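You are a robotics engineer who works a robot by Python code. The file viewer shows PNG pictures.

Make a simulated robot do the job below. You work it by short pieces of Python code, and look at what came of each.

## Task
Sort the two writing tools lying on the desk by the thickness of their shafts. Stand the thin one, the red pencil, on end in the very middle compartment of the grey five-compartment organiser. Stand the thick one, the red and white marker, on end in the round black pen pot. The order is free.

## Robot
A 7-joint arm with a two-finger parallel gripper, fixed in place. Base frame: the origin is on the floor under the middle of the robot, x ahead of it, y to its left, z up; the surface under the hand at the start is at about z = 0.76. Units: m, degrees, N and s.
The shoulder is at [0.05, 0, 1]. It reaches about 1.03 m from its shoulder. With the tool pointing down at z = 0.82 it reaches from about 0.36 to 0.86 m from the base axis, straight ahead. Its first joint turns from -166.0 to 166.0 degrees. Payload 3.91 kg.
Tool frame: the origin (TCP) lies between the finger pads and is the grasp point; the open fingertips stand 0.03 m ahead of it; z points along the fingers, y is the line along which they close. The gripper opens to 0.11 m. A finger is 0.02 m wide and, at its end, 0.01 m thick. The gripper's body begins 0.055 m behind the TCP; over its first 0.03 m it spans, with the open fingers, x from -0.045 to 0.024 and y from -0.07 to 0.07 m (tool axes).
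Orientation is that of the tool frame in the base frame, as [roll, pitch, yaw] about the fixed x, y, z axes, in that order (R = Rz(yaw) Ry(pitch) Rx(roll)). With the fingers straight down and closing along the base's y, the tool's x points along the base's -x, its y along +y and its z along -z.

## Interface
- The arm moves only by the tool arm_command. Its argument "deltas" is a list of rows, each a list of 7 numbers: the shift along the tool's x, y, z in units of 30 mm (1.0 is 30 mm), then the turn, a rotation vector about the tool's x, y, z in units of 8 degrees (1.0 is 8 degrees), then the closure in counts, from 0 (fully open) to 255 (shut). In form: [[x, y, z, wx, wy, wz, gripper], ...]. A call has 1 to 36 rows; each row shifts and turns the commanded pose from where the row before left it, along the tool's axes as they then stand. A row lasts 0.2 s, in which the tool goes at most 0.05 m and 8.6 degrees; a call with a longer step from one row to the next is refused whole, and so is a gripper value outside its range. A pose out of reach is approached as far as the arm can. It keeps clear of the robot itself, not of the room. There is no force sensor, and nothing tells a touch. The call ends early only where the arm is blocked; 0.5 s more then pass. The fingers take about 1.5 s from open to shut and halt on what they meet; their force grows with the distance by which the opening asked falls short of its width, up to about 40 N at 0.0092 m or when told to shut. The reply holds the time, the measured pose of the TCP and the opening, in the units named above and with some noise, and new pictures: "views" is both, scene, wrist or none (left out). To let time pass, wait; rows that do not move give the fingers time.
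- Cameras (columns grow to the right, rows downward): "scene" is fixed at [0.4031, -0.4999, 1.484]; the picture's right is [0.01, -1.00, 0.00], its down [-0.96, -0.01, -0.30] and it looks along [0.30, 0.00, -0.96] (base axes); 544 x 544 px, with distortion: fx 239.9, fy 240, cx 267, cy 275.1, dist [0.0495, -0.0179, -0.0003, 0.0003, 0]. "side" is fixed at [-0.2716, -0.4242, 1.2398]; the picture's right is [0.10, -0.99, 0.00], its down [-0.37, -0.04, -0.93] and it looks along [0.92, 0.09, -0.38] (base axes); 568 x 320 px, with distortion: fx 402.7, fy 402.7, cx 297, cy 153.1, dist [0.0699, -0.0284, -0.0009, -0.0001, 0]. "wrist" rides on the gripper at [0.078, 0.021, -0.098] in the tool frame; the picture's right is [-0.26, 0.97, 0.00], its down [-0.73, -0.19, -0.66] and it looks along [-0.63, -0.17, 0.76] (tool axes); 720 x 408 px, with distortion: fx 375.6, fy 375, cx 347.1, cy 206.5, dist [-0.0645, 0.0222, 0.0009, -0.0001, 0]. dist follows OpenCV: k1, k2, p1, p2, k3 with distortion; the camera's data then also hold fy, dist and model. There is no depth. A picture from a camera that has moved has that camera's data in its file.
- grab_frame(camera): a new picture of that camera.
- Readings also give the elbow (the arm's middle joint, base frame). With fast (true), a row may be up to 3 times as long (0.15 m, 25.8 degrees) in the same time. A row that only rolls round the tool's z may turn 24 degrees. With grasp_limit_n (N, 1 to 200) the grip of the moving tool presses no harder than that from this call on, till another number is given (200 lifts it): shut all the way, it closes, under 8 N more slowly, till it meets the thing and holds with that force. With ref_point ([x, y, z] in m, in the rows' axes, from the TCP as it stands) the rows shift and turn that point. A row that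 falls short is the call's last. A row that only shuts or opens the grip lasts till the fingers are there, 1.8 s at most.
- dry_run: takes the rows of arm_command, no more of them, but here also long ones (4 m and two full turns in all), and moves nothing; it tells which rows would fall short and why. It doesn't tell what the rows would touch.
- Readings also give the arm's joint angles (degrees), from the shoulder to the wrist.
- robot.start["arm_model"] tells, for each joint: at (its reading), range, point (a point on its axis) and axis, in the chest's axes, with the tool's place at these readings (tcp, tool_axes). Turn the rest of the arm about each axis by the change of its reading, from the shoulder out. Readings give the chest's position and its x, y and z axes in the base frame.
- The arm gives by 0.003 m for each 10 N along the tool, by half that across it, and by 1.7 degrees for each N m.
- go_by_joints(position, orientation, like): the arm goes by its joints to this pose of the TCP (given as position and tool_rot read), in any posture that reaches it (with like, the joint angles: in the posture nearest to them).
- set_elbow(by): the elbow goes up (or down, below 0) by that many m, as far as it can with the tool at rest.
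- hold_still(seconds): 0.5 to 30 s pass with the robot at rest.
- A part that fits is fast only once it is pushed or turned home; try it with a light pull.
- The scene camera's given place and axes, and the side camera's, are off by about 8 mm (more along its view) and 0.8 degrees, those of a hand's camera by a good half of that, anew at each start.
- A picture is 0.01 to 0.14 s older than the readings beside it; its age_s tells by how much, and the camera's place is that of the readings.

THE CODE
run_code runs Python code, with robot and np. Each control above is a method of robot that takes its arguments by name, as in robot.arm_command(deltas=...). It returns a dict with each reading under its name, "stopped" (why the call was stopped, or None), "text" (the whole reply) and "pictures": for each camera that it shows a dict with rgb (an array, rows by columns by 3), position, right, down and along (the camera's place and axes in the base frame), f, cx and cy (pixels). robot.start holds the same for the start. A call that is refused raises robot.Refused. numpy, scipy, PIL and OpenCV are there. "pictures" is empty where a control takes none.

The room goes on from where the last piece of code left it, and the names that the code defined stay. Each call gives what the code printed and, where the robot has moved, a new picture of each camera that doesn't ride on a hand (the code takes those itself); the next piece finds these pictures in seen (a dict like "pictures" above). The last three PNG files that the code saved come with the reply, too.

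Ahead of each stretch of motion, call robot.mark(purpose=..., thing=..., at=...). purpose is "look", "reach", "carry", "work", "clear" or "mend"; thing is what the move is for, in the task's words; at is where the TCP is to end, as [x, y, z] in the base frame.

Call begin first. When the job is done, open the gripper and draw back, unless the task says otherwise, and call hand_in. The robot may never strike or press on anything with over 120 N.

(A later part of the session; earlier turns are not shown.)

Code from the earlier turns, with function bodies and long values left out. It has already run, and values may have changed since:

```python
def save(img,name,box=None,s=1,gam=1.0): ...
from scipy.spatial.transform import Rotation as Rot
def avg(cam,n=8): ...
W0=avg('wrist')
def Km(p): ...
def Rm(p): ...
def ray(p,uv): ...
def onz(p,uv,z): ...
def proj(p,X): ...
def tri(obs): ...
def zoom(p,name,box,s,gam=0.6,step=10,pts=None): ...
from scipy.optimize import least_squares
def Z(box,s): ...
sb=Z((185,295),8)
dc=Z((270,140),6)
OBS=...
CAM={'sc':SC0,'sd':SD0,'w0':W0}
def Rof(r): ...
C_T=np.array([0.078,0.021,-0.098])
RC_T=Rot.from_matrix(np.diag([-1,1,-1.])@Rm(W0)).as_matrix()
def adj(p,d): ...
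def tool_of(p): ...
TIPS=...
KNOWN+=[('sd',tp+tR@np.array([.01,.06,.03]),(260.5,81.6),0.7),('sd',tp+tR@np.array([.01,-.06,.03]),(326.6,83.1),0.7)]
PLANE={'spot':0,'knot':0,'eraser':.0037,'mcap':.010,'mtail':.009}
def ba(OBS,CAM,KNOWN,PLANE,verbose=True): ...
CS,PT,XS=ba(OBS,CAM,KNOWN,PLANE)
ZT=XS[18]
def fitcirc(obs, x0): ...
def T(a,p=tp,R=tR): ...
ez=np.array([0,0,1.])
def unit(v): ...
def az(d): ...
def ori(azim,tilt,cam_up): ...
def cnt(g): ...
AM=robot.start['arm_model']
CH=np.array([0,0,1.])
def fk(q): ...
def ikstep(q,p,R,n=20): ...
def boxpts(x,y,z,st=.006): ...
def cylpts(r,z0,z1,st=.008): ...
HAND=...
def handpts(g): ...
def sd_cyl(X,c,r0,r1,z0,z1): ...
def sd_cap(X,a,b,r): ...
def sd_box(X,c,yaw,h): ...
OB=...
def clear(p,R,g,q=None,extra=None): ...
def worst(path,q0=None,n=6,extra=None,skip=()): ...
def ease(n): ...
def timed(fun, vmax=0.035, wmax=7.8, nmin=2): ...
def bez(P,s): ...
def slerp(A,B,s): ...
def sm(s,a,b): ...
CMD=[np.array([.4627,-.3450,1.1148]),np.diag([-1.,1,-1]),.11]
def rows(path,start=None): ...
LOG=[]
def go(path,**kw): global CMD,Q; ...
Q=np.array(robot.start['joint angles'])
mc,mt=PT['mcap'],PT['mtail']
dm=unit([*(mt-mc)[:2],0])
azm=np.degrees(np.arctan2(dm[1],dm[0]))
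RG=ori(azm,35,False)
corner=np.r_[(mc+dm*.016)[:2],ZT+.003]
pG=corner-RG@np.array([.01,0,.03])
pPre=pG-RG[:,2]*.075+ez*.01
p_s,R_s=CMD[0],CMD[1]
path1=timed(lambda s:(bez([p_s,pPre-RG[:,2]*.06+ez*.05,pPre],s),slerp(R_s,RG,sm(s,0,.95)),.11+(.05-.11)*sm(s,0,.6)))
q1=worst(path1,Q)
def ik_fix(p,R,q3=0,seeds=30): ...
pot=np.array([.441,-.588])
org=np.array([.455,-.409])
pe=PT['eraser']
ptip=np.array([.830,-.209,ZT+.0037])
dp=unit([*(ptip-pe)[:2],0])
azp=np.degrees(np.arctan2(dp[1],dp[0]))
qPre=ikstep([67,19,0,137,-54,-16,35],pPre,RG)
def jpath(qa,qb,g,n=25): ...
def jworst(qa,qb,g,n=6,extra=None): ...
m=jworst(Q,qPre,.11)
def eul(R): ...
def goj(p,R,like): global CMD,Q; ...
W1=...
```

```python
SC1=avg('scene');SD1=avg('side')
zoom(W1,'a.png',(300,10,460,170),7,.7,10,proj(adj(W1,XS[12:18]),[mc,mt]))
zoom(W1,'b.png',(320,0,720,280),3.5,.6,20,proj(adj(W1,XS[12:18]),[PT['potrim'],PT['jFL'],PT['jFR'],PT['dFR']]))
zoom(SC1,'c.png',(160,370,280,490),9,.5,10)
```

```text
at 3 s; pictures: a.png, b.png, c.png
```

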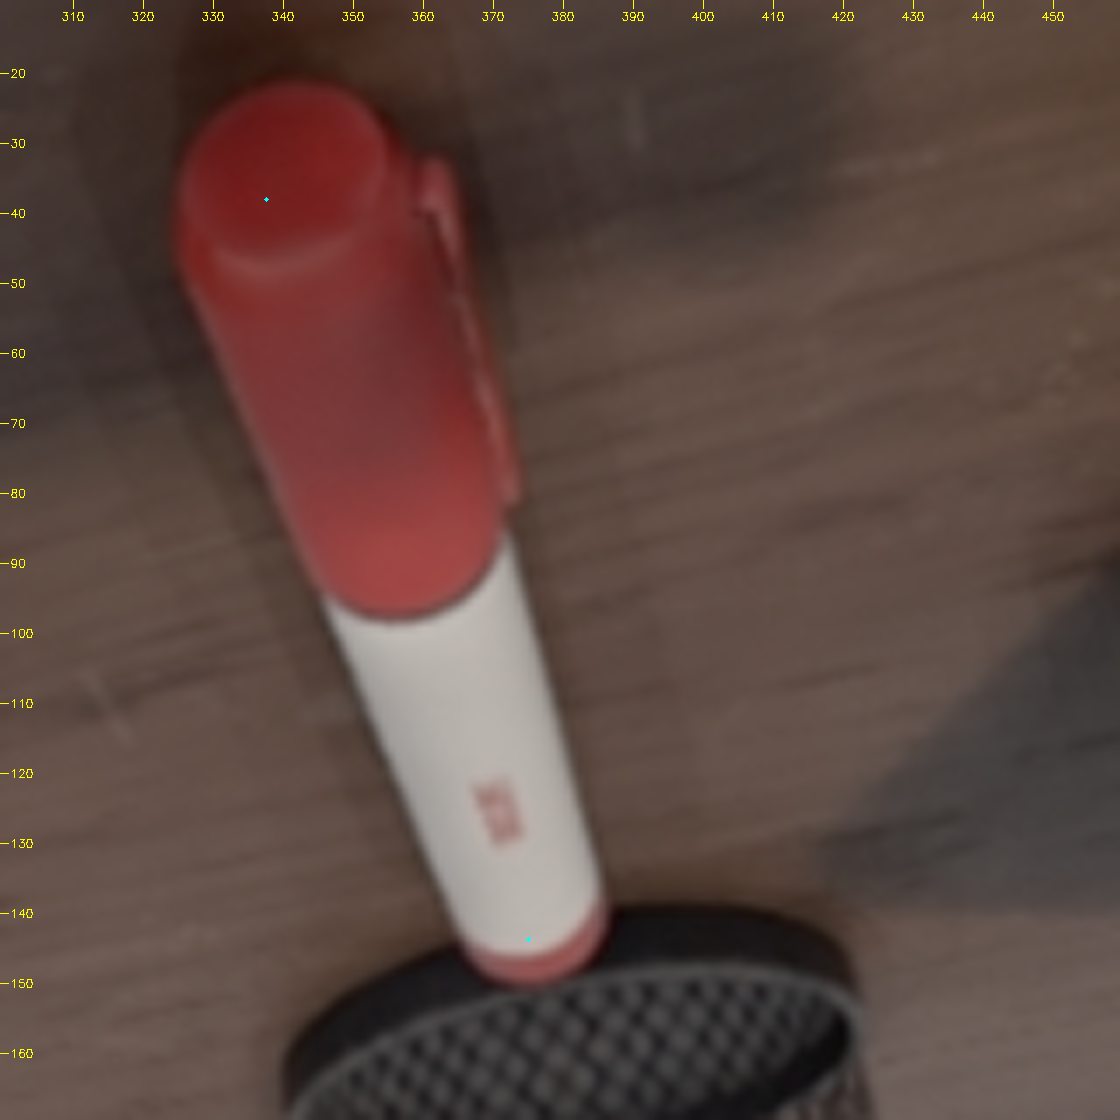

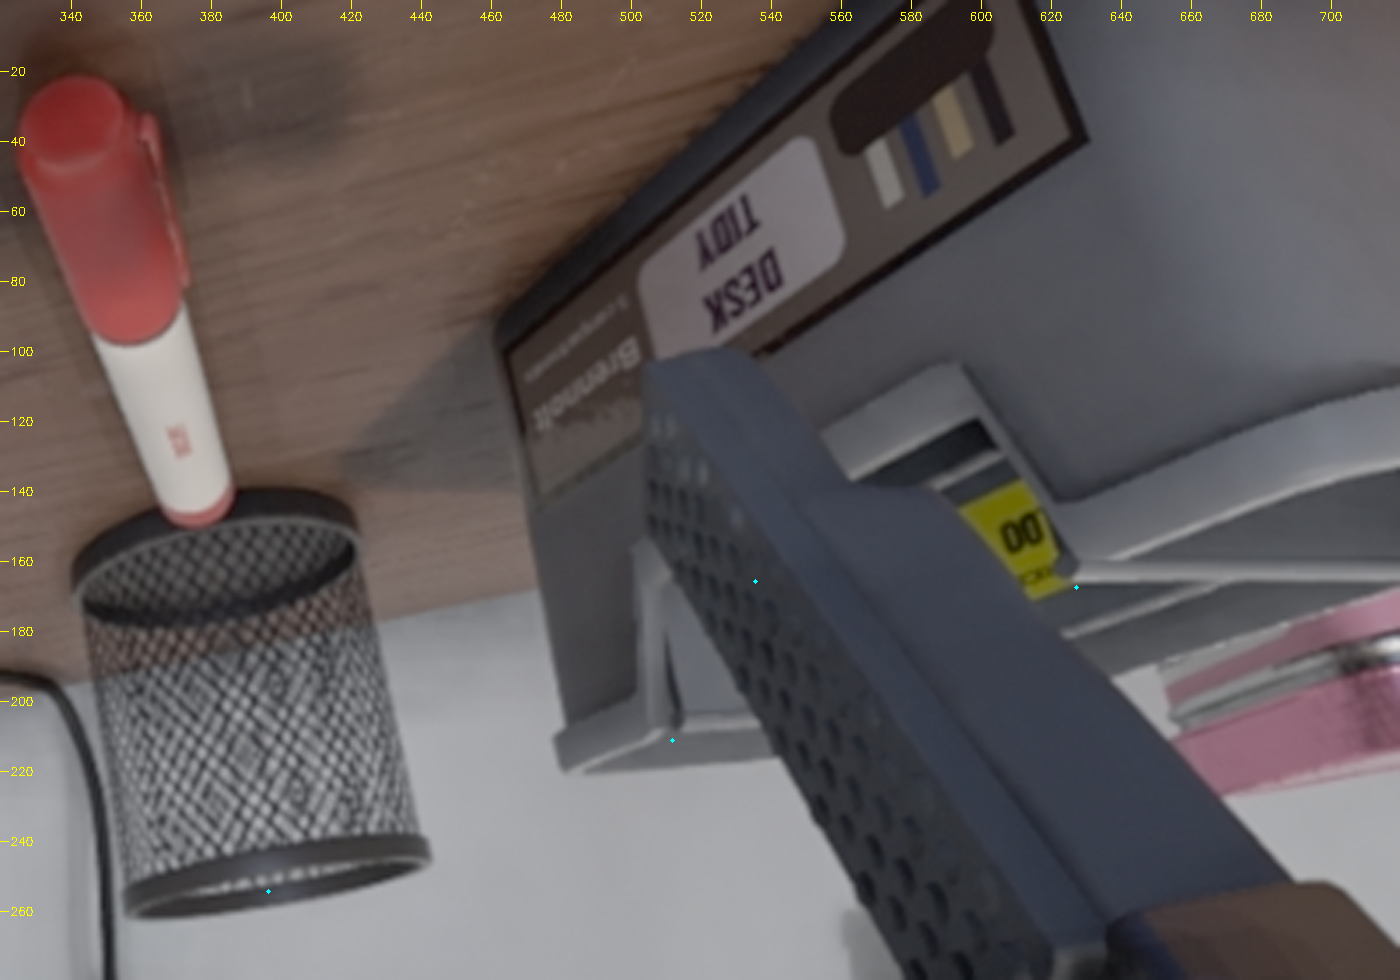

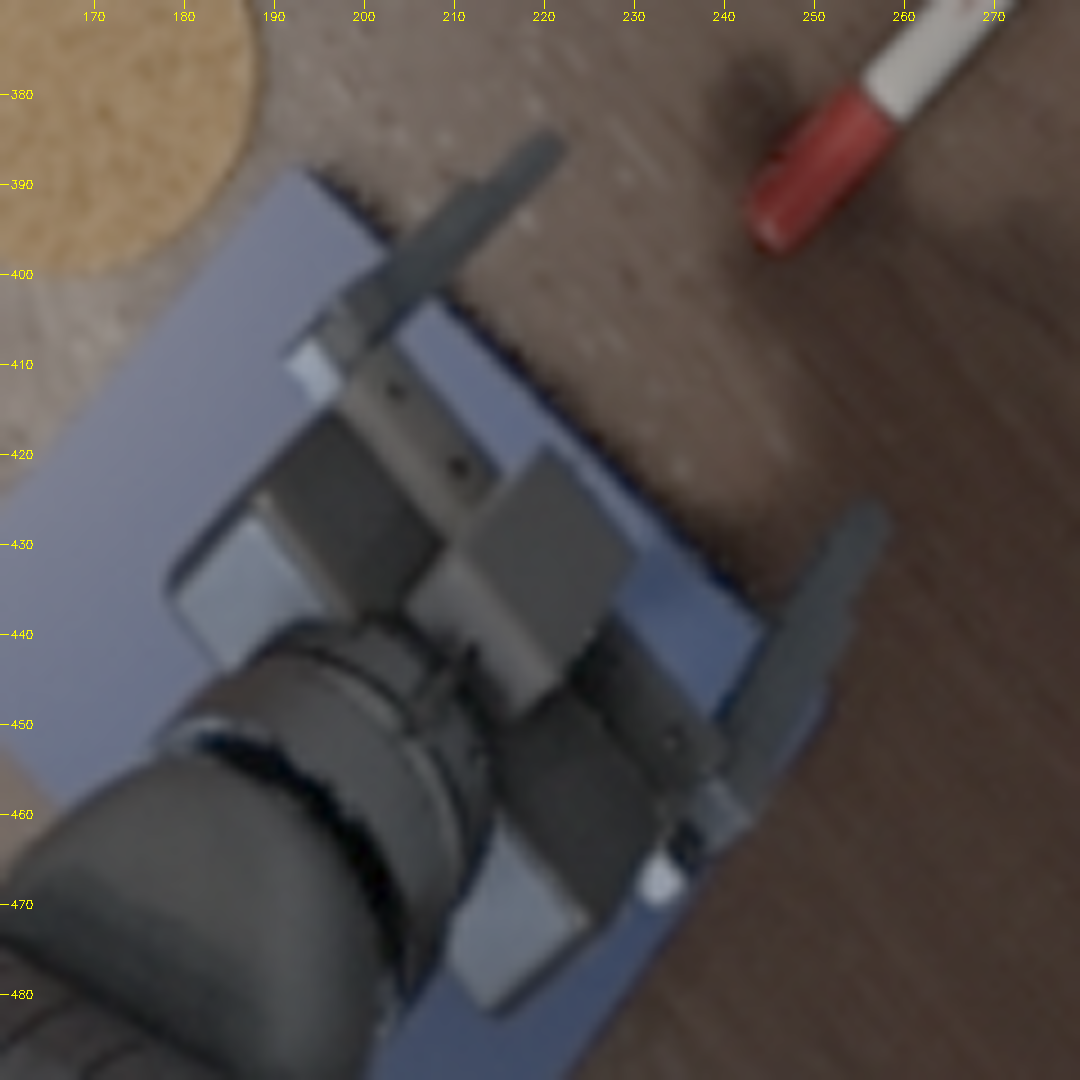

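```python
za=Z((300,10),7);zb=Z((320,0),3.5);zc=Z((160,370),9)
CAM['w1']=W1
OBS['mcap']['w1']=za(286,174);OBS['potrim']['w1']=zb(278,888);OBS['jFL']['w1']=zb(1078,574);OBS['jFR']['w1']=zb(668,730)
OBS['logo']={'w1':za(498,812),'sc':sb(667,594),'sd':dc(641,706)}
OBS['lab1']={'w1':zb(1089,141),'sd':dc(186,551)}
OBS['lab2']={'w1':zb(500,348),'sd':dc(509,629)}
t1,R1=tool_of(W1)
KNOWN+=[('sc',t1+R1@np.array([-.01,.06,.03]),zc(556,140),.8),('sc',t1+R1@np.array([-.01,-.06,.03]),zc(878,508),.8)]
CS,PT,XS=ba(OBS,CAM,KNOWN,PLANE)
ZT=XS[18];sc,sd,w0,w1=CS['sc'],CS['sd'],CS['w0'],CS['w1']
# marker outline in wrist view
for a,b in [((190,290),(418,200)),((318,585),(508,520)),((468,945),(606,895))]:
    A=onz(w1,za(*a),ZT+.01);B=onz(w1,za(*b),ZT+.01);print('\n',((A+B)/2).round(4),np.linalg.norm(A-B).round(4))
zoom(SD1,'a.png',(225,160,405,300),6,.5,10)
```

```text
sc [ 1.2 -4.8  9.7] [0.66 0.78 0.26]
sd [ 0.4 -0.7  1.8] [ 0.05  0.14 -0.21]
w [-3.7 -5.2  7.7] [-0.17  0.33 -0.05]
table 0.76 0.0017 cost 22.14447384744449
jBL [ 0.4921 -0.3654  0.8536] [1.4 1.1 2. ] {'sc': [0.4, 0.0], 'sd': [0.1, -0.1], 'w0': [0.4, -0.2]}
jBR [ 0.5069 -0.4318  0.853 ] [1.5 1.2 2. ] {'sc': [-0.2, -0.2], 'sd': [0.5, -0.1], 'w0': [0.3, -0.4]}
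dBL [ 0.4681 -0.3749  0.8502] [1.3 1.  1.9] {'sc': [-0.0, -0.3], 'sd': [-0.0, -0.0], 'w0': [-0.1, -0.2]}
dBR [ 0.4809 -0.4341  0.8482] [1.4 1.2 2. ] {'sc': [0.1, -0.4], 'sd': [-0.8, 0.1], 'w0': [-0.7, -0.0]}
dFR [ 0.4408 -0.4432  0.8272] [1.4 1.2 2. ] {'sc': [0.5, -0.9], 'sd': [-0.1, -0.2], 'w0': [0.0, -0.9]}
mcap [ 0.3057 -0.4496  0.7698] [1.1 1.2 1.7] {'sc': [-0.1, -0.1], 'sd': [-0.2, 0.1], 'w1': [-0.1, 0.2]}
mtail [ 0.4019 -0.5454  0.7693] [1.7 1.6 1.8] {'sc': [0.3, -0.1], 'sd': [-0.2, 0.2]}
potrim [ 0.4396 -0.5862  0.8562] [1.3 1.5 1.6] {'sc': [0.4, 0.7], 'sd': [-0.4, -0.5], 'w0': [0.8, 0.5], 'w1': [-1.2, -0.1]}
tin [ 0.62   -0.3899  0.8741] [2.8 1.4 3. ] {'sc': [-0.8, 0.6], 'sd': [-0.0, 0.7], 'w0': [-0.4, 2.1]}
eraser [ 0.7061 -0.096   0.7635] [2.9 2.4 2. ] {'sc': [-0.0, 0.2], 'sd': [0.0, -0.3], 'w0': [0.0, 0.1]}
knob [ 0.8944 -0.0473  0.996 ] [6.  3.8 3.2] {'sc': [-0.0, -0.0], 'sd': [0.0, 0.0]}
spot [ 0.5032 -0.2916  0.7603] [1.8 1.4 1.9] {'sd': [0.2, 0.3], 'w0': [0.3, 0.1]}
knot [ 0.5104 -0.6421  0.76  ] [1.8 2.3 2. ] {'sc': [0.0, 0.2], 'w0': [0.1, 0.2]}
jFR [ 0.4147 -0.4528  0.8545] [1.5 1.1 1.3] {'sc': [-0.0, 0.2], 'sd': [0.6, 0.4], 'w1': [0.6, 0.1]}
jFL [ 0.4012 -0.3849  0.8548] [1.5 0.9 1.3] {'sc': [-0.2, -0.1], 'sd': [0.2, 0.2], 'w1': [0.0, 0.1]}
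logo [ 0.3691 -0.5111  0.7773] [1.4 1.4 1.7] {'w1': [0.4, 0.0], 'sc': [-0.2, 0.2], 'sd': [0.3, 0.2]}
lab1 [ 0.396  -0.3662  0.8053] [4.8 1.1 2.7] {'w1': [0.1, 0.1], 'sd': [0.1, 0.2]}
lab2 [ 0.4243 -0.4723  0.7666] [2.9 1.7 2.3] {'w1': [-0.4, -0.5], 'sd': [-0.0, -0.8]}
w0 [-0.2 -0.6]; w0 [0.6 1.1]; w0 [ 0.1 -0.4]; w0 [-0.6 -0.1]; sd [ 0.1 -0.4]; sd [-0.2 -0.2]; sc [-0.1 -0.4]; sc [-0.4 -0.1]; 
 [ 0.3105 -0.455   0.77  ] 0.0178

 [ 0.3412 -0.4848  0.77  ] 0.0177

 [ 0.3999 -0.543   0.77  ] 0.0179
at 3 s; pictures: a.png
```

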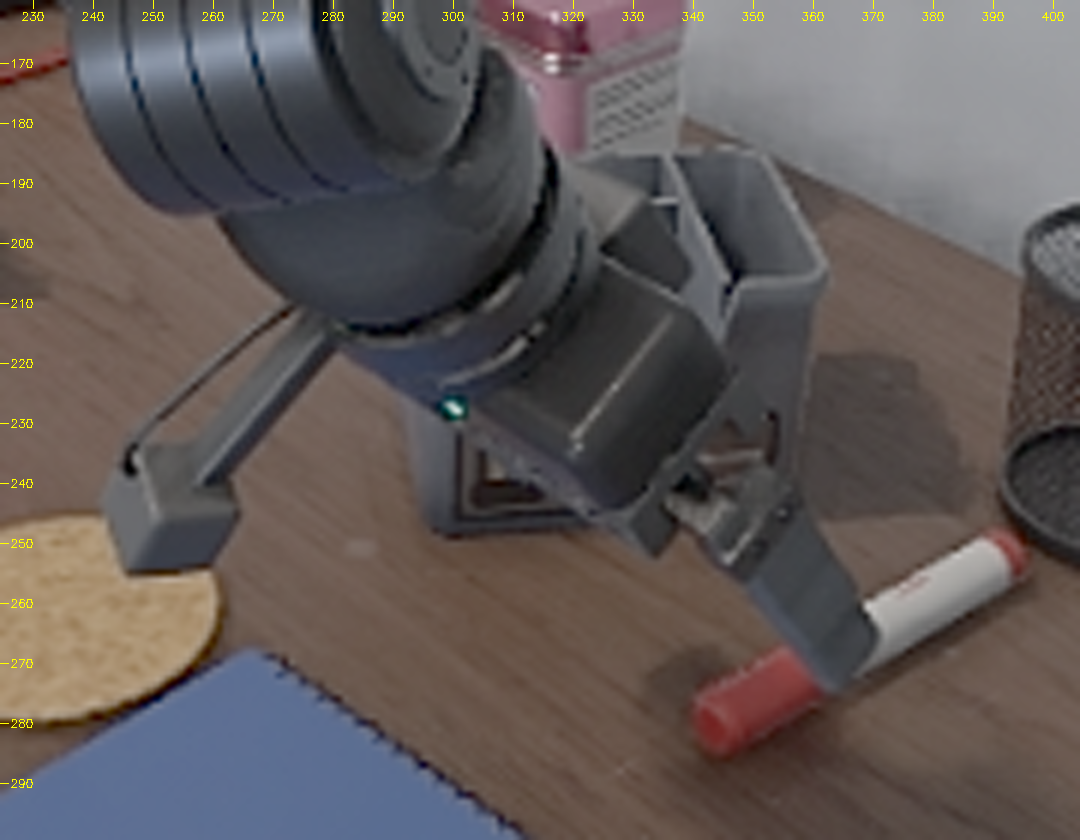

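```python
mc=np.array([.3057,-.4499,.7695]);mt=np.array([.4020,-.5452,.7695]);dm=unit(mt-mc);azm=np.degrees(np.arctan2(dm[1],dm[0]))
RG=ori(azm,35,False)
corner=np.r_[(mc+dm*.017)[:2],ZT+.003];pG=corner-RG@np.array([.01,0,.03])+RG[:,1]*.0005;print(azm,pG)
a,Ra=CMD[0],CMD[1]
path=timed(lambda s:(a+(pG-a)*s,slerp(Ra,RG,s),.11+(.042-.11)*sm(s,0,.6)),vmax=.02)
print(len(path));worst(path,Q)
robot.mark(purpose='reach',thing='the red and white marker',at=[float(a) for a in pG])
go(path)
W2=avg('wrist',4);w2=adj(W2,XS[12:18]);print(tool_of(W2)[0]);zoom(W2,'a.png',(160,40,560,340),3,.7,20,proj(w2,[mc,mt,PT['logo']]))
```

```text
-44.70096420003316 [ 0.31172679 -0.45516076  0.79335467]
7
[(('fing', 'desk'), 0.003, 6), (('cam', 'note'), 0.036, 6), (('cam', 'desk'), 0.051, 6), (('fing', 'org'), 0.053, 0), (('body', 'org'), 0.055, 6), (('body', 'note'), 0.055, 6)]
q end [ 59.  33.  -7. 131. -40. -22.  24.]
clock: 4.2
position: [0.3115, -0.4545, 0.7936]
tool_rot: [179.9, 35.0, 135.3]
finger_gap: 0.0427
joint angles: [58.6, 32.7, -6.5, 130.7, -40.0, -21.9, 23.9]
elbow: [0.18, -0.2227, 1.3308]
joints allow a turn about the tool's z of: [310.0, -280.0]
chest position: [0.0008, 0.0002, 1.0004]
chest axes: [[1.0, -0.0002, 0.0], [0.0002, 1.0, 0.0], [0.0, 0.0, 1.0]]
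cmd [ 0.3117 -0.4552  0.7934] err mm [-0.2  0.7  0.2] rot err [-0.1  0.  -0. ]
[ 0.31213229 -0.45454376  0.79094133]
at 4 s; pictures: scene, side, a.png
```

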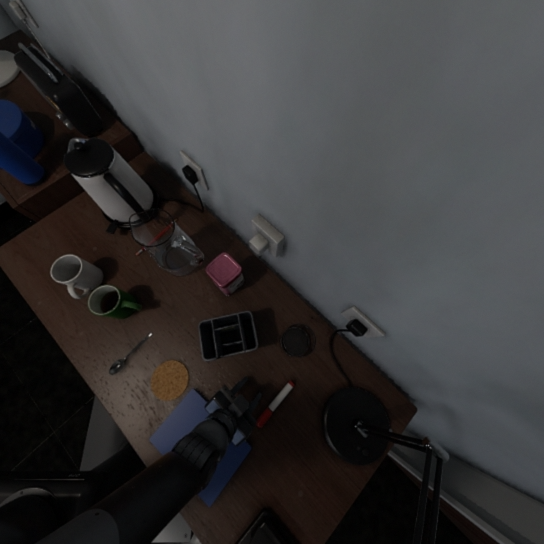

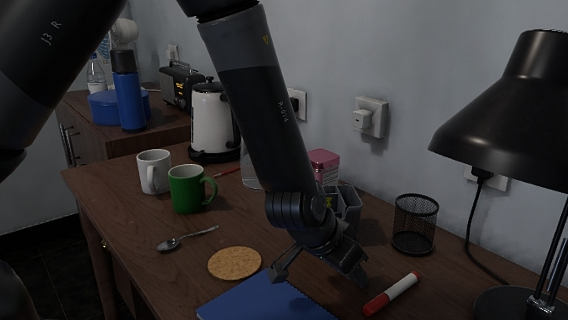

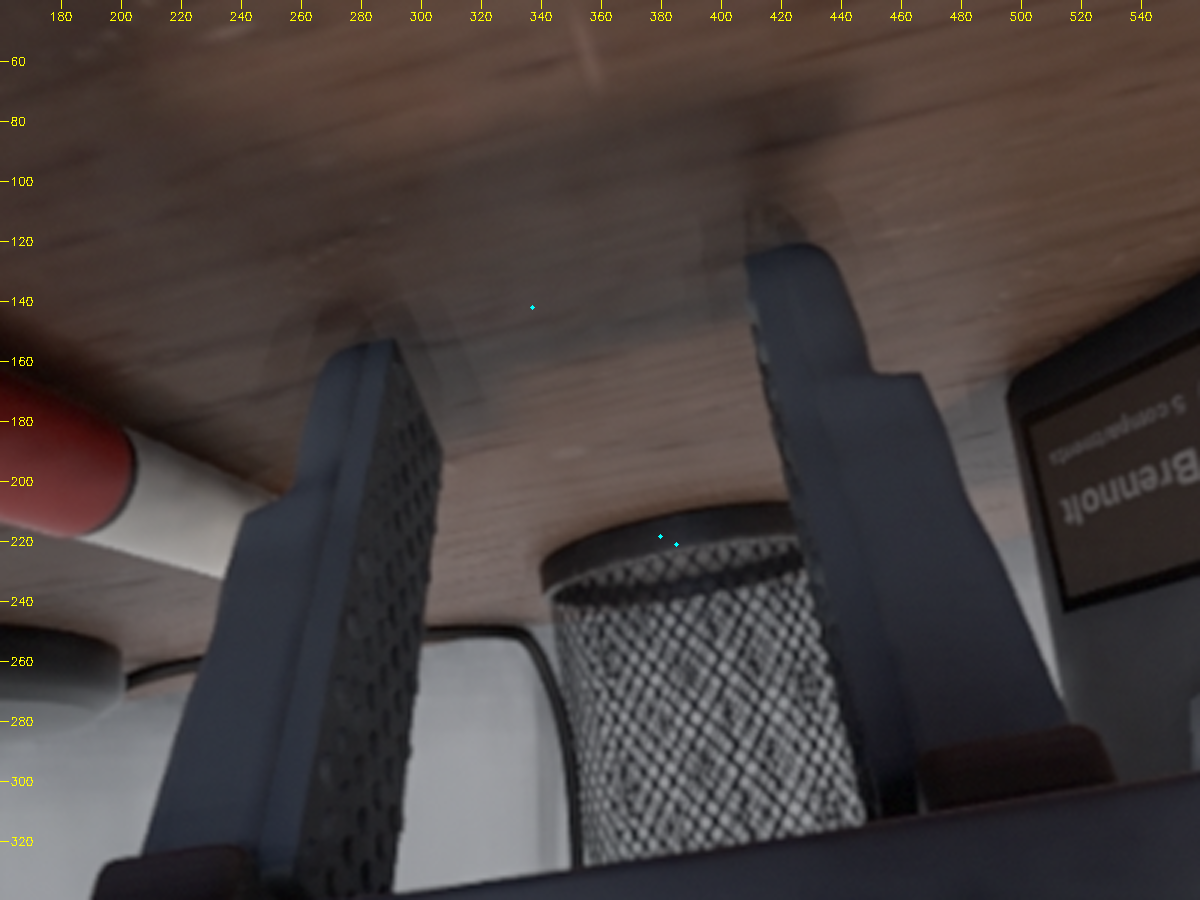

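```python
SC2=avg('scene');SD2=avg('side')
print(robot.grab_frame(camera='scene')['text'])
zoom(SC2,'a.png',(200,320,330,450),8,.5,10)
zoom(SD2,'b.png',(300,200,450,320),8,.5,10)
W2b=avg('wrist',4);zoom(W2b,'c.png',(0,60,400,320),3,.7,20)
print(np.abs(W2b['rgb']-W2['rgb'])[150:250,50:240].mean(),tool_of(W2b)[0])
```

```text
taken
0.7032412280701754 [ 0.31213229 -0.45454376  0.79094133]
at 4 s; pictures: a.png, b.png, c.png
```

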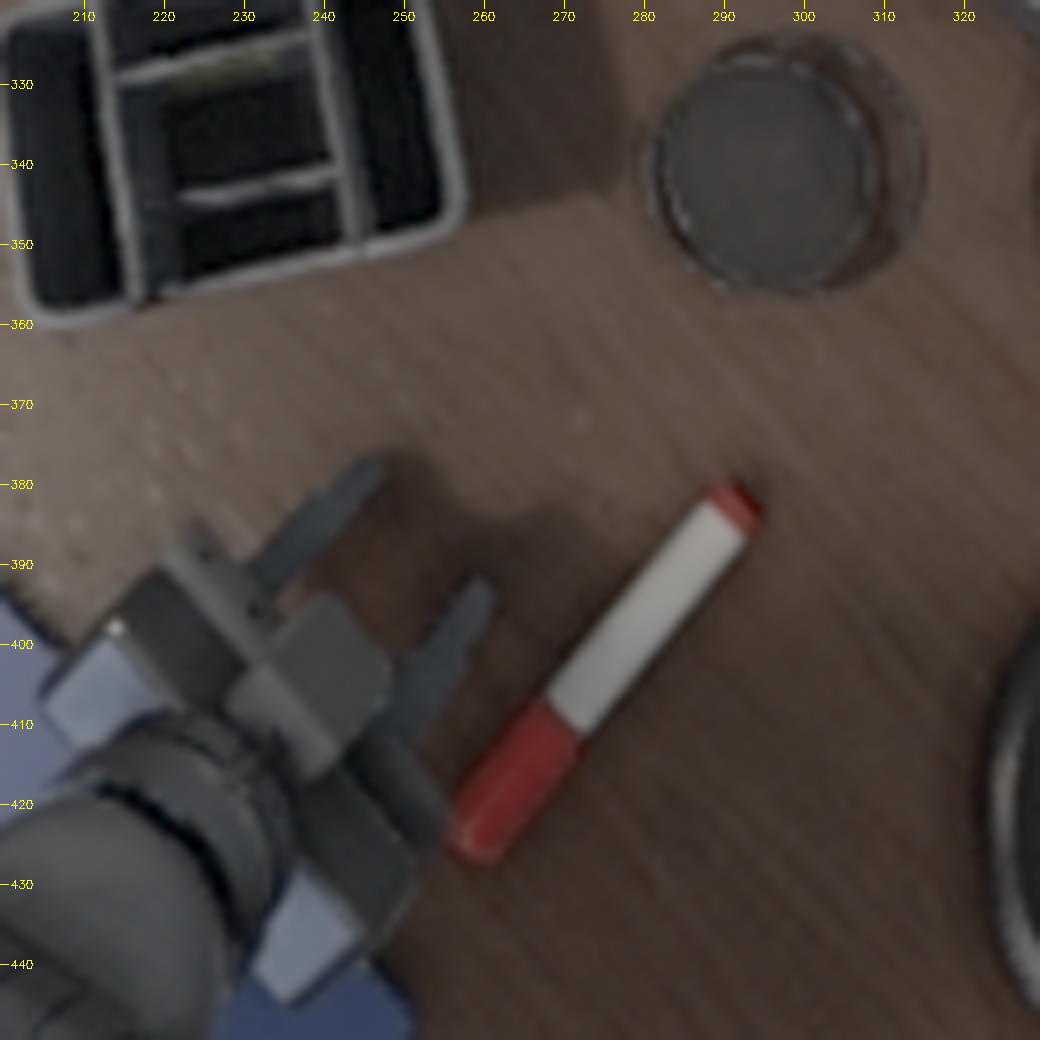

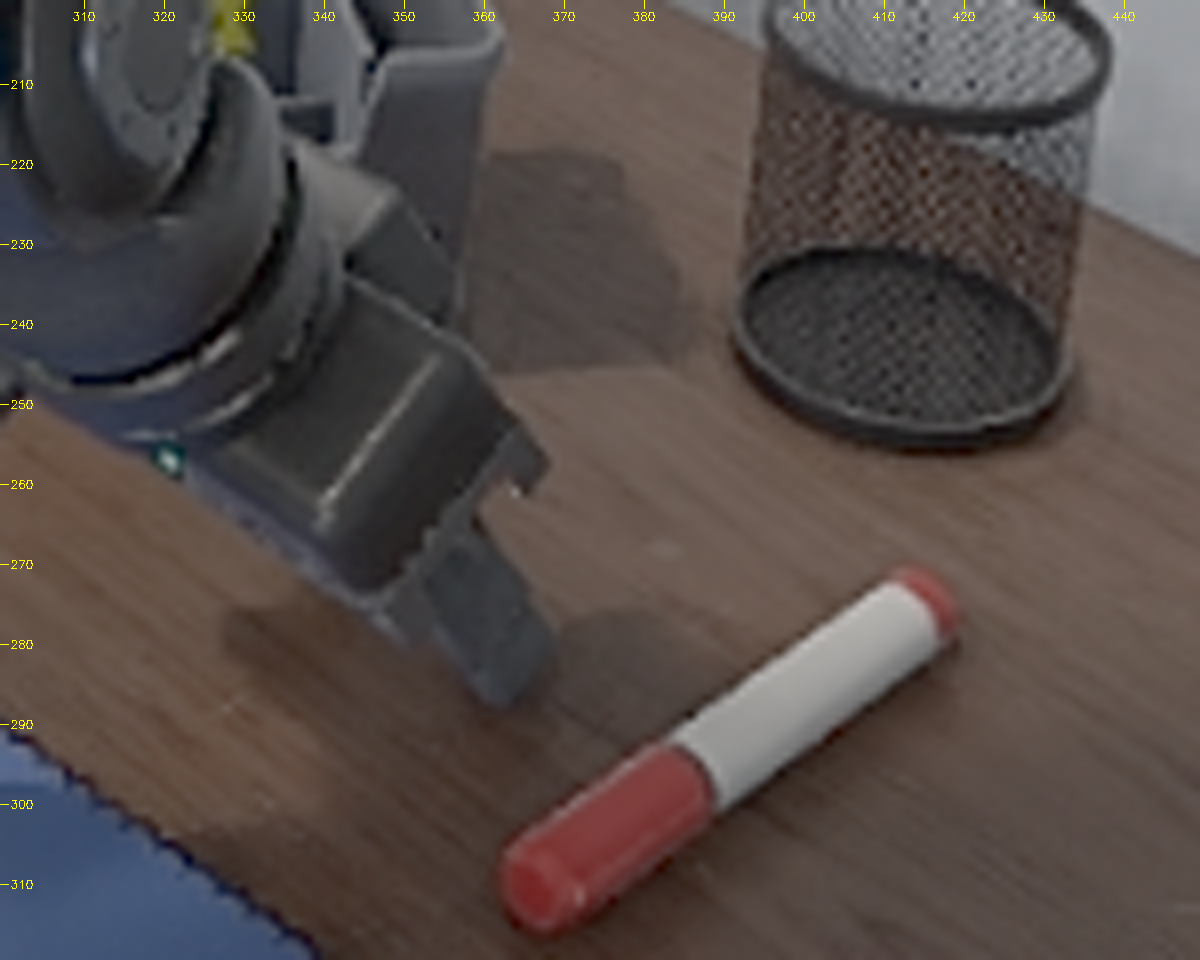

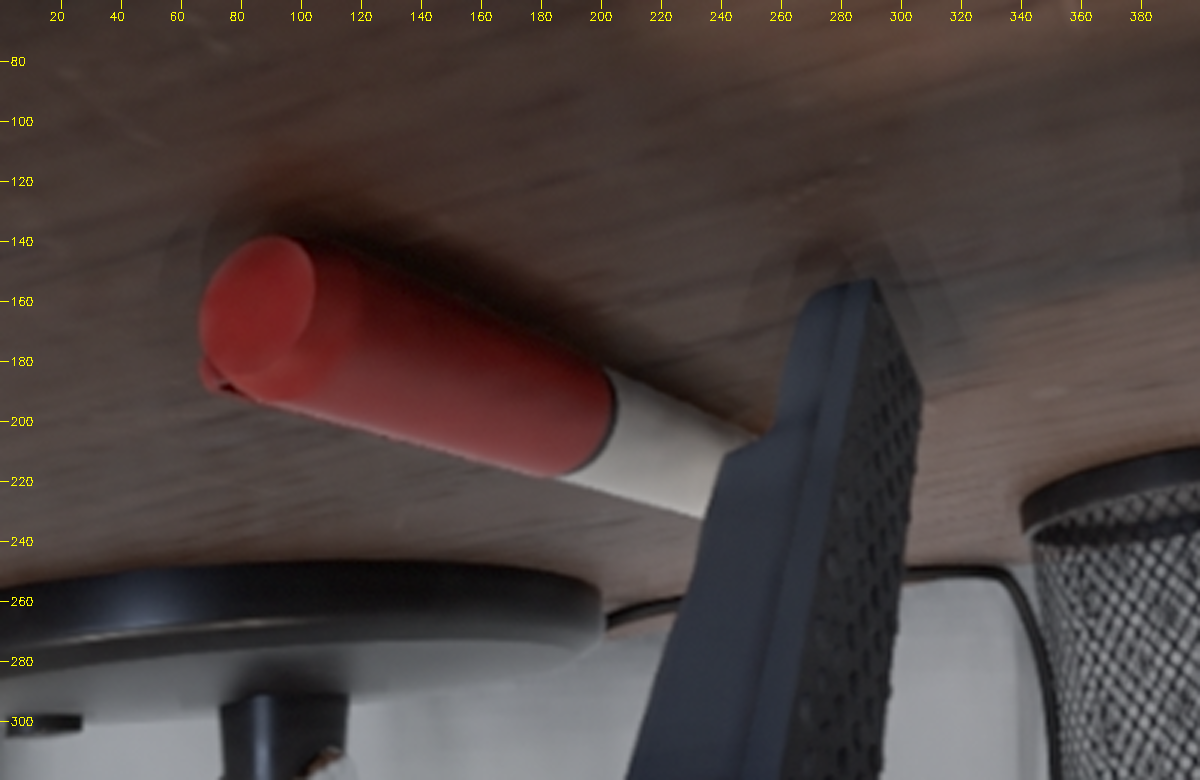

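```python
def wcam(W,p,R):
    q=dict(W);q['position']=p+R@C_T;M=R@RC_T;q['right'],q['down'],q['along']=M.T;return q
CAM['w0']=wcam(W0,np.array([.4622,-.3442,1.1148]),np.diag([-1.,1,-1]));CAM['w1']=wcam(W1,*LOG[0][0][:2]);CAM['w2']=wcam(W2,*LOG[1][0][:2])
tp,tR=tool_of(CAM['w0']);t1,R1=LOG[0][0][:2];t2,R2=LOG[1][0][:2]
KNOWN=[('w0',tp+tR@np.array(a),uv,0.8) for a,uv in TIPS]+[('sd',tp+tR@np.array([.01,.06,.03]),(260.5,81.6),0.7),('sd',tp+tR@np.array([.01,-.06,.03]),(326.6,83.1),0.7)]
KNOWN+=[('sc',t1+R1@np.array([-.01,.06,.03]),zc(556,140),.8),('sc',t1+R1@np.array([-.01,-.06,.03]),zc(878,508),.8)]
ya=Z((200,320),8);yb=Z((300,200),8);yc=Z((0,60),3);yd=Z((160,40),3)
OBS['mcap2']={'sc':ya(470,853),'sd':yb(541,890),'w2':yc(258,305)};PLANE['mcap2']=.0093;PLANE['mcap']=.0093
OBS['mtail2']={'sc':ya(742,497),'sd':yb(928,602)};PLANE['mtail2']=.009
OBS['lab2']['w2']=yd(1020,416)
OBS['lab3']={'w2':yd(1064,612),'sd':dc(511,533)}
CS,PT,XS=ba(OBS,CAM,KNOWN,PLANE);ZT=XS[18];sc,sd,w0,w1,w2=[CS[k] for k in('sc','sd','w0','w1','w2')]
print()
lz=Z((290,340),4);ls=Z((400,0),3.5)
pv=tri([(sc,lz(287,368)),(sd,ls(492,1072)),(w1,(131,245))]);print('pivot',pv)
for z in(1.0,1.1):print(unit(onz(sc,lz(630,472),z)-onz(sc,lz(560,405),z)))
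print(unit(onz(sc,lz(303,385),.81)-onz(sc,lz(263,345),.81)))
print('rod',[tri([(sc,lz(*a)),(sd,ls(588,700))]) for a in [(400,370),(450,382),(500,395),(540,405)]])
print('base',fitcirc([(sc,lz(*a)) for a in [(128,320),(250,188),(400,330),(280,498),(180,450),(350,220)]]+[(sd,ls(*a)) for a in [(260,1075),(360,1000),(450,1003)]],[.238,-.732,.775,.09]))
```

```text
sc [ 1.1 -2.1  9.9] [0.89 0.72 0.19]
sd [ 0.1  0.4 -0.3] [ 0.11  0.09 -0.31]
w [-3.6 -5.3  7.4] [-0.2   0.33 -0.11]
table 0.7599 0.0014 cost 25.341052232470776
jBL [ 0.4919 -0.3646  0.8533] [1.4 1.  1.9] {'sc': [0.3, -0.0], 'sd': [0.1, -0.1], 'w0': [0.3, -0.2]}
jBR [ 0.5068 -0.4311  0.8528] [1.5 1.2 1.9] {'sc': [-0.2, -0.2], 'sd': [0.4, -0.1], 'w0': [0.2, -0.3]}
dBL [ 0.4679 -0.3741  0.8498] [1.3 1.  1.9] {'sc': [-0.1, -0.3], 'sd': [-0.0, 0.0], 'w0': [-0.2, -0.2]}
dBR [ 0.4808 -0.4334  0.848 ] [1.4 1.2 1.9] {'sc': [0.1, -0.4], 'sd': [-0.8, 0.1], 'w0': [-0.8, 0.0]}
dFR [ 0.4407 -0.4426  0.8268] [1.4 1.1 1.9] {'sc': [0.5, -0.8], 'sd': [-0.2, -0.2], 'w0': [-0.0, -0.8]}
mcap [ 0.3058 -0.4495  0.7691] [1.1 1.1 1.4] {'sc': [-0.0, -0.1], 'sd': [-0.1, -0.1], 'w1': [-0.1, 0.0]}
mtail [ 0.402  -0.5452  0.769 ] [1.7 1.5 1.6] {'sc': [0.4, -0.0], 'sd': [-0.2, 0.1]}
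potrim [ 0.4394 -0.5858  0.8562] [1.3 1.4 1.4] {'sc': [0.5, 0.8], 'sd': [-0.5, -0.5], 'w0': [0.7, 0.6], 'w1': [-1.0, -0.2]}
tin [ 0.6199 -0.3889  0.8741] [2.7 1.4 2.9] {'sc': [-0.9, 0.6], 'sd': [-0.0, 0.7], 'w0': [-0.5, 2.1]}
eraser [ 0.706  -0.0947  0.7634] [2.8 2.3 1.7] {'sc': [-0.0, 0.3], 'sd': [0.1, -0.3], 'w0': [0.1, 0.1]}
knob [ 0.8941 -0.0452  0.9963] [5.8 3.7 3. ] {'sc': [-0.0, -0.0], 'sd': [0.0, 0.0]}
spot [ 0.5029 -0.2907  0.7601] [1.8 1.4 1.6] {'sd': [0.2, 0.2], 'w0': [0.3, 0.1]}
knot [ 0.5105 -0.6416  0.76  ] [1.8 2.2 1.7] {'sc': [0.1, 0.3], 'w0': [0.3, 0.2]}
jFR [ 0.4145 -0.4525  0.8542] [1.5 1.1 1.2] {'sc': [-0.0, 0.2], 'sd': [0.6, 0.4], 'w1': [0.6, 0.1]}
jFL [ 0.4009 -0.3845  0.8544] [1.5 0.9 1.2] {'sc': [-0.2, -0.0], 'sd': [0.3, 0.2], 'w1': [0.1, 0.1]}
logo [ 0.369  -0.5109  0.7771] [1.4 1.4 1.6] {'w1': [0.5, -0.1], 'sc': [-0.0, 0.4], 'sd': [0.3, 0.0]}
lab1 [ 0.3943 -0.3657  0.8057] [4.7 1.1 2.6] {'w1': [0.1, 0.1], 'sd': [0.1, 0.2]}
lab2 [ 0.4224 -0.4711  0.7679] [2.5 1.6 1.7] {'w1': [-0.3, 0.1], 'sd': [-0.4, -1.0], 'w2': [-0.3, -0.4]}
mcap2 [ 0.2382 -0.4859  0.7695] [1.1 1.3 1.3] {'sc': [-0.3, -1.0], 'sd': [0.0, 0.4], 'w2': [-0.1, 0.2]}
mtail2 [ 0.3377 -0.5767  0.7688] [1.6 1.5 1.6] {'sc': [0.0, 0.1], 'sd': [-0.0, -0.1]}
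lab3 [ 0.4195 -0.4706  0.8043] [2.3 1.4 1.3] {'w2': [0.1, 0.1], 'sd': [0.1, 0.2]}
w0 [-0.1 -0.8]; w0 [0.6 0.8]; w0 [ 0.1 -0.2]; w0 [-0.7 -0. ]; sd [ 0.1 -0.5]; sd [-0.4 -0.2]; sc [ 0.1 -0.3]; sc [-0.2  0.3]; 
pivot (array([ 0.23687674, -0.73127242,  0.81007667]), [0.0009, 0.0007, 0.0006])
[-0.70235223 -0.71182957  0.        ]
[-0.70235223 -0.71182957  0.        ]
[-0.68955199 -0.72423619  0.        ]
rod [(array([ 0.27209236, -0.73927884,  0.96384986]), [0.0092, 0.0092]), (array([ 0.27236643, -0.74931875,  0.96677267]), [0.0006, 0.0006]), (array([ 0.27226001, -0.75836826,  0.97048002]), [0.01, 0.01]), (array([ 0.27226924, -0.76509974,  0.97375349]), [0.0172, 0.0172])]
base (array([ 0.244 , -0.736 ,  0.7706,  0.0858]), array([1. , 0.9, 0.7, 0.4, 0.5, 1.6, 0.5, 0.8, 1. ]))
at 4 s; pictures: none, as the robot has not moved
```

```python
n_l=unit([.70,.714,0]);P_l=pv[0]
def onpl(p,uv,P=P_l,n=n_l):
    o,d=ray(p,uv);return o+d*((P-o)@n)/(d@n)
print('elbow',onpl(sc,(434,451)).round(3),'upper arm at picture edge',onpl(sc,(425.5,543)).round(3))
print('neck top',onpl(sd,(552,35)).round(3),'neck',onpl(sd,(538,80)).round(3),'rim centre',[onpl(sd,uv).round(3) for uv in[(505,172),(515,175),(525,178)]])
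c=onpl(sd,(515,175));o,d=ray(sd,(429,149));print('radius',np.linalg.norm(np.cross(c-o,d)))
mc=np.array([.2380,-.4858,.7693]);mt=np.array([.3377,-.5767,.7693]);dm=unit(mt-mc);azm=np.degrees(np.arctan2(dm[1],dm[0]));print(azm,np.linalg.norm(mt-mc))
for th in(35,30,25):
    R=ori(azm,th,False);corner=np.r_[(mc+dm*.017)[:2],ZT+.003];p=corner-R@np.array([.01,0,.03])
    q=worst([(p,R,.045)],Q);print(fk(q)[2][[3,5]].round(3))
```

```text
elbow [ 0.269 -0.763  1.032] upper arm at picture edge [ 0.198 -0.693  1.1  ]
neck top [ 0.102 -0.599  1.203] neck [ 0.097 -0.594  1.167] rim centre [array([ 0.079, -0.577,  1.087]), array([ 0.096, -0.594,  1.077]), array([ 0.115, -0.612,  1.067])]
radius 0.0795706908463569
-42.356531726739945 0.13491812331929318
[(('fing', 'desk'), 0.003, 0), (('cam', 'note'), 0.036, 0), (('j6', 'lamp'), 0.038, 0), (('fore', 'lamp'), 0.039, 0), (('fing', 'note'), 0.042, 0), (('body', 'note'), 0.049, 0)]
q end [ 74.  33.  -2. 129. -58. -23.  28.]
[[ 0.123 -0.254  1.329]
 [ 0.157 -0.412  0.961]]
[(('fing', 'desk'), 0.003, 0), (('j6', 'lamp'), 0.027, 0), (('fore', 'lamp'), 0.029, 0), (('wrist', 'lamp'), 0.044, 0), (('fing', 'note'), 0.046, 0), (('cam', 'note'), 0.047, 0)]
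q end [ 80.  33.   6. 126. -69. -13.  38.]
[[ 0.101 -0.257  1.331]
 [ 0.17  -0.424  0.971]]
[(('fing', 'desk'), 0.003, 0), (('fore', 'lamp'), 0.012, 0), (('j6', 'lamp'), 0.02, 0), (('wrist', 'lamp'), 0.033, 0), (('fing', 'note'), 0.049, 0), (('cam', 'note'), 0.058, 0)]
q end [107.  41.  41. 124. -81.  11.  42.]
[[-0.014 -0.291  1.298]
 [ 0.184 -0.436  0.98 ]]
at 4 s; pictures: none, as the robot has not moved
```

```python
OB['lamp']=lambda X:np.minimum(sd_cyl(X,(.096,-.594),.095,.05,1.055,1.22),np.minimum(sd_cap(X,(.238,-.732,.78),(.269,-.763,1.032),.025),sd_cap(X,(.269,-.763,1.032),(.10,-.6,1.19),.025)))
OB['marker']=lambda X:sd_cap(X,mc+dm*.008,mt-dm*.008,.012)
RG=ori(azm,38,False)
corner=np.r_[(mc+dm*.018)[:2],ZT+.003];pG=corner-RG@np.array([.01,0,.03])-RG[:,1]*.001;print(pG)
a,Ra=CMD[0],CMD[1]
up=unit(ez-.35*dm)
path=timed(lambda s:(bez([a,a+up*.06,pG+up*.07,pG+up*.05,pG],s),slerp(Ra,RG,sm(s,.1,.7)),.042+.008*sm(s,0,.5)),vmax=.018)
print(len(path));worst(path,Q,8)
print([round(clear(*x)[('fing','marker')],3) for x in path])
print(robot.dry_run(deltas=rows(path))['text'])
```

```text
[ 0.2428022  -0.49153157  0.79274174]
11
[(('fing', 'desk'), 0.003, 10), (('fing', 'marker'), 0.012, 10), (('cam', 'note'), 0.029, 10), (('j6', 'lamp'), 0.038, 6), (('fing', 'note'), 0.041, 10), (('cam', 'desk'), 0.044, 10), (('body', 'note'), 0.046, 10), (('fore', 'lamp'), 0.056, 7)]
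q end [ 73.  34.  -4. 130. -54. -27.  24.]
[0.029, 0.028, 0.027, 0.027, 0.03, 0.033, 0.031, 0.023, 0.014, 0.012, 0.012]
every row is in reach
at 4 s; pictures: scene, side
```

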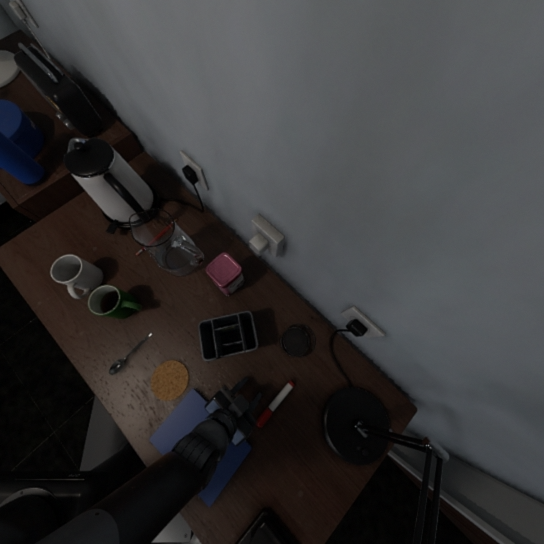

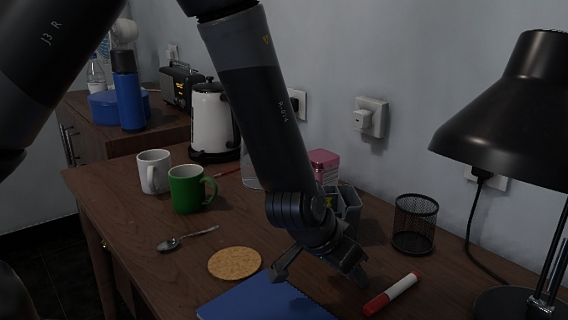

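```python
robot.mark(purpose='mend',thing='the red and white marker',at=[float(a) for a in pG])
go(path)
W3=avg('wrist',4);CAM['w3']=wcam(W3,*CMD[:2]);w3=adj(CAM['w3'],XS[12:18]);zoom(W3,'a.png',(160,40,560,340),3,.7,20,proj(w3,[mc,mt]))
```

```text
clock: 7.1
position: [0.2431, -0.4905, 0.7932]
tool_rot: [179.7, 38.0, 137.3]
finger_gap: 0.0557
joint angles: [72.9, 33.9, -3.8, 129.6, -54.2, -27.4, 24.5]
elbow: [0.1269, -0.2571, 1.3264]
joints allow a turn about the tool's z of: [320.0, -270.0]
chest position: [0.0008, 0.0001, 1.0004]
chest axes: [[1.0, -0.0002, 0.0], [0.0002, 1.0, 0.0], [0.0, 0.0, 1.0]]
cmd [ 0.2428 -0.4915  0.7927] err mm [0.3 1.  0.5] rot err [-0.09 -0.    0.27]
at 7 s; pictures: scene, side, a.png
```

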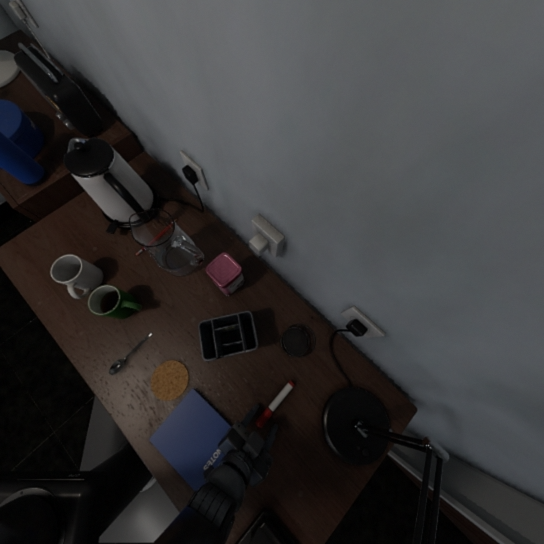

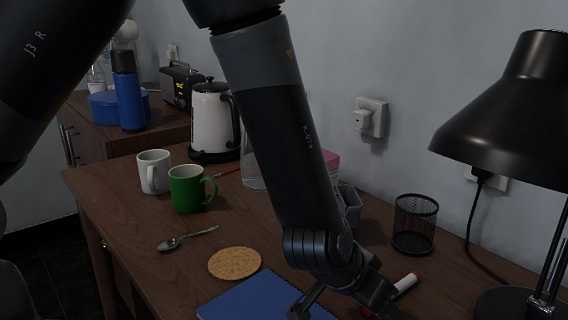

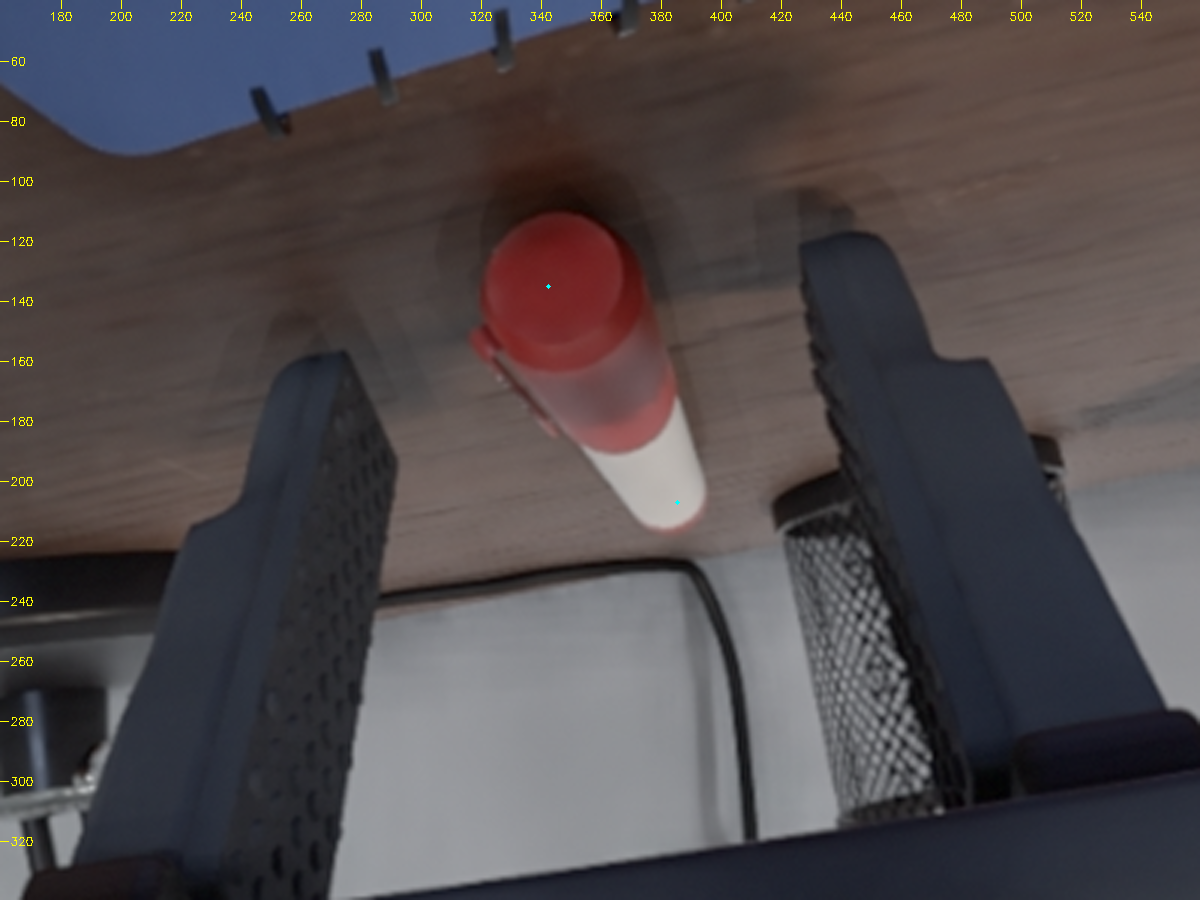

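```python
robot.mark(purpose='reach',thing='the red and white marker',at=[float(a) for a in pG])
go([(CMD[0],CMD[1],0.0)],grasp_limit_n=25)
W4=avg('wrist',4);CAM['w4']=wcam(W4,*CMD[:2]);w4=adj(CAM['w4'],XS[12:18]);zoom(W4,'a.png',(260,80,480,260),5,.7,10,proj(w4,[mc,mt]))
```

```text
clock: 8.9
position: [0.2433, -0.4906, 0.7934]
tool_rot: [179.8, 38.1, 137.5]
finger_gap: 0.0183
joint angles: [72.9, 33.9, -3.7, 129.6, -54.3, -27.3, 24.6]
elbow: [0.1269, -0.2571, 1.3264]
joints allow a turn about the tool's z of: [320.0, -270.0]
chest position: [0.0008, 0.0001, 1.0004]
chest axes: [[1.0, -0.0002, 0.0], [0.0002, 1.0, 0.0001], [0.0, -0.0001, 1.0]]
cmd [ 0.2428 -0.4915  0.7927] err mm [0.5 0.9 0.7] rot err [-0.11 -0.1   0.11]
at 9 s; pictures: scene, side, a.png
```

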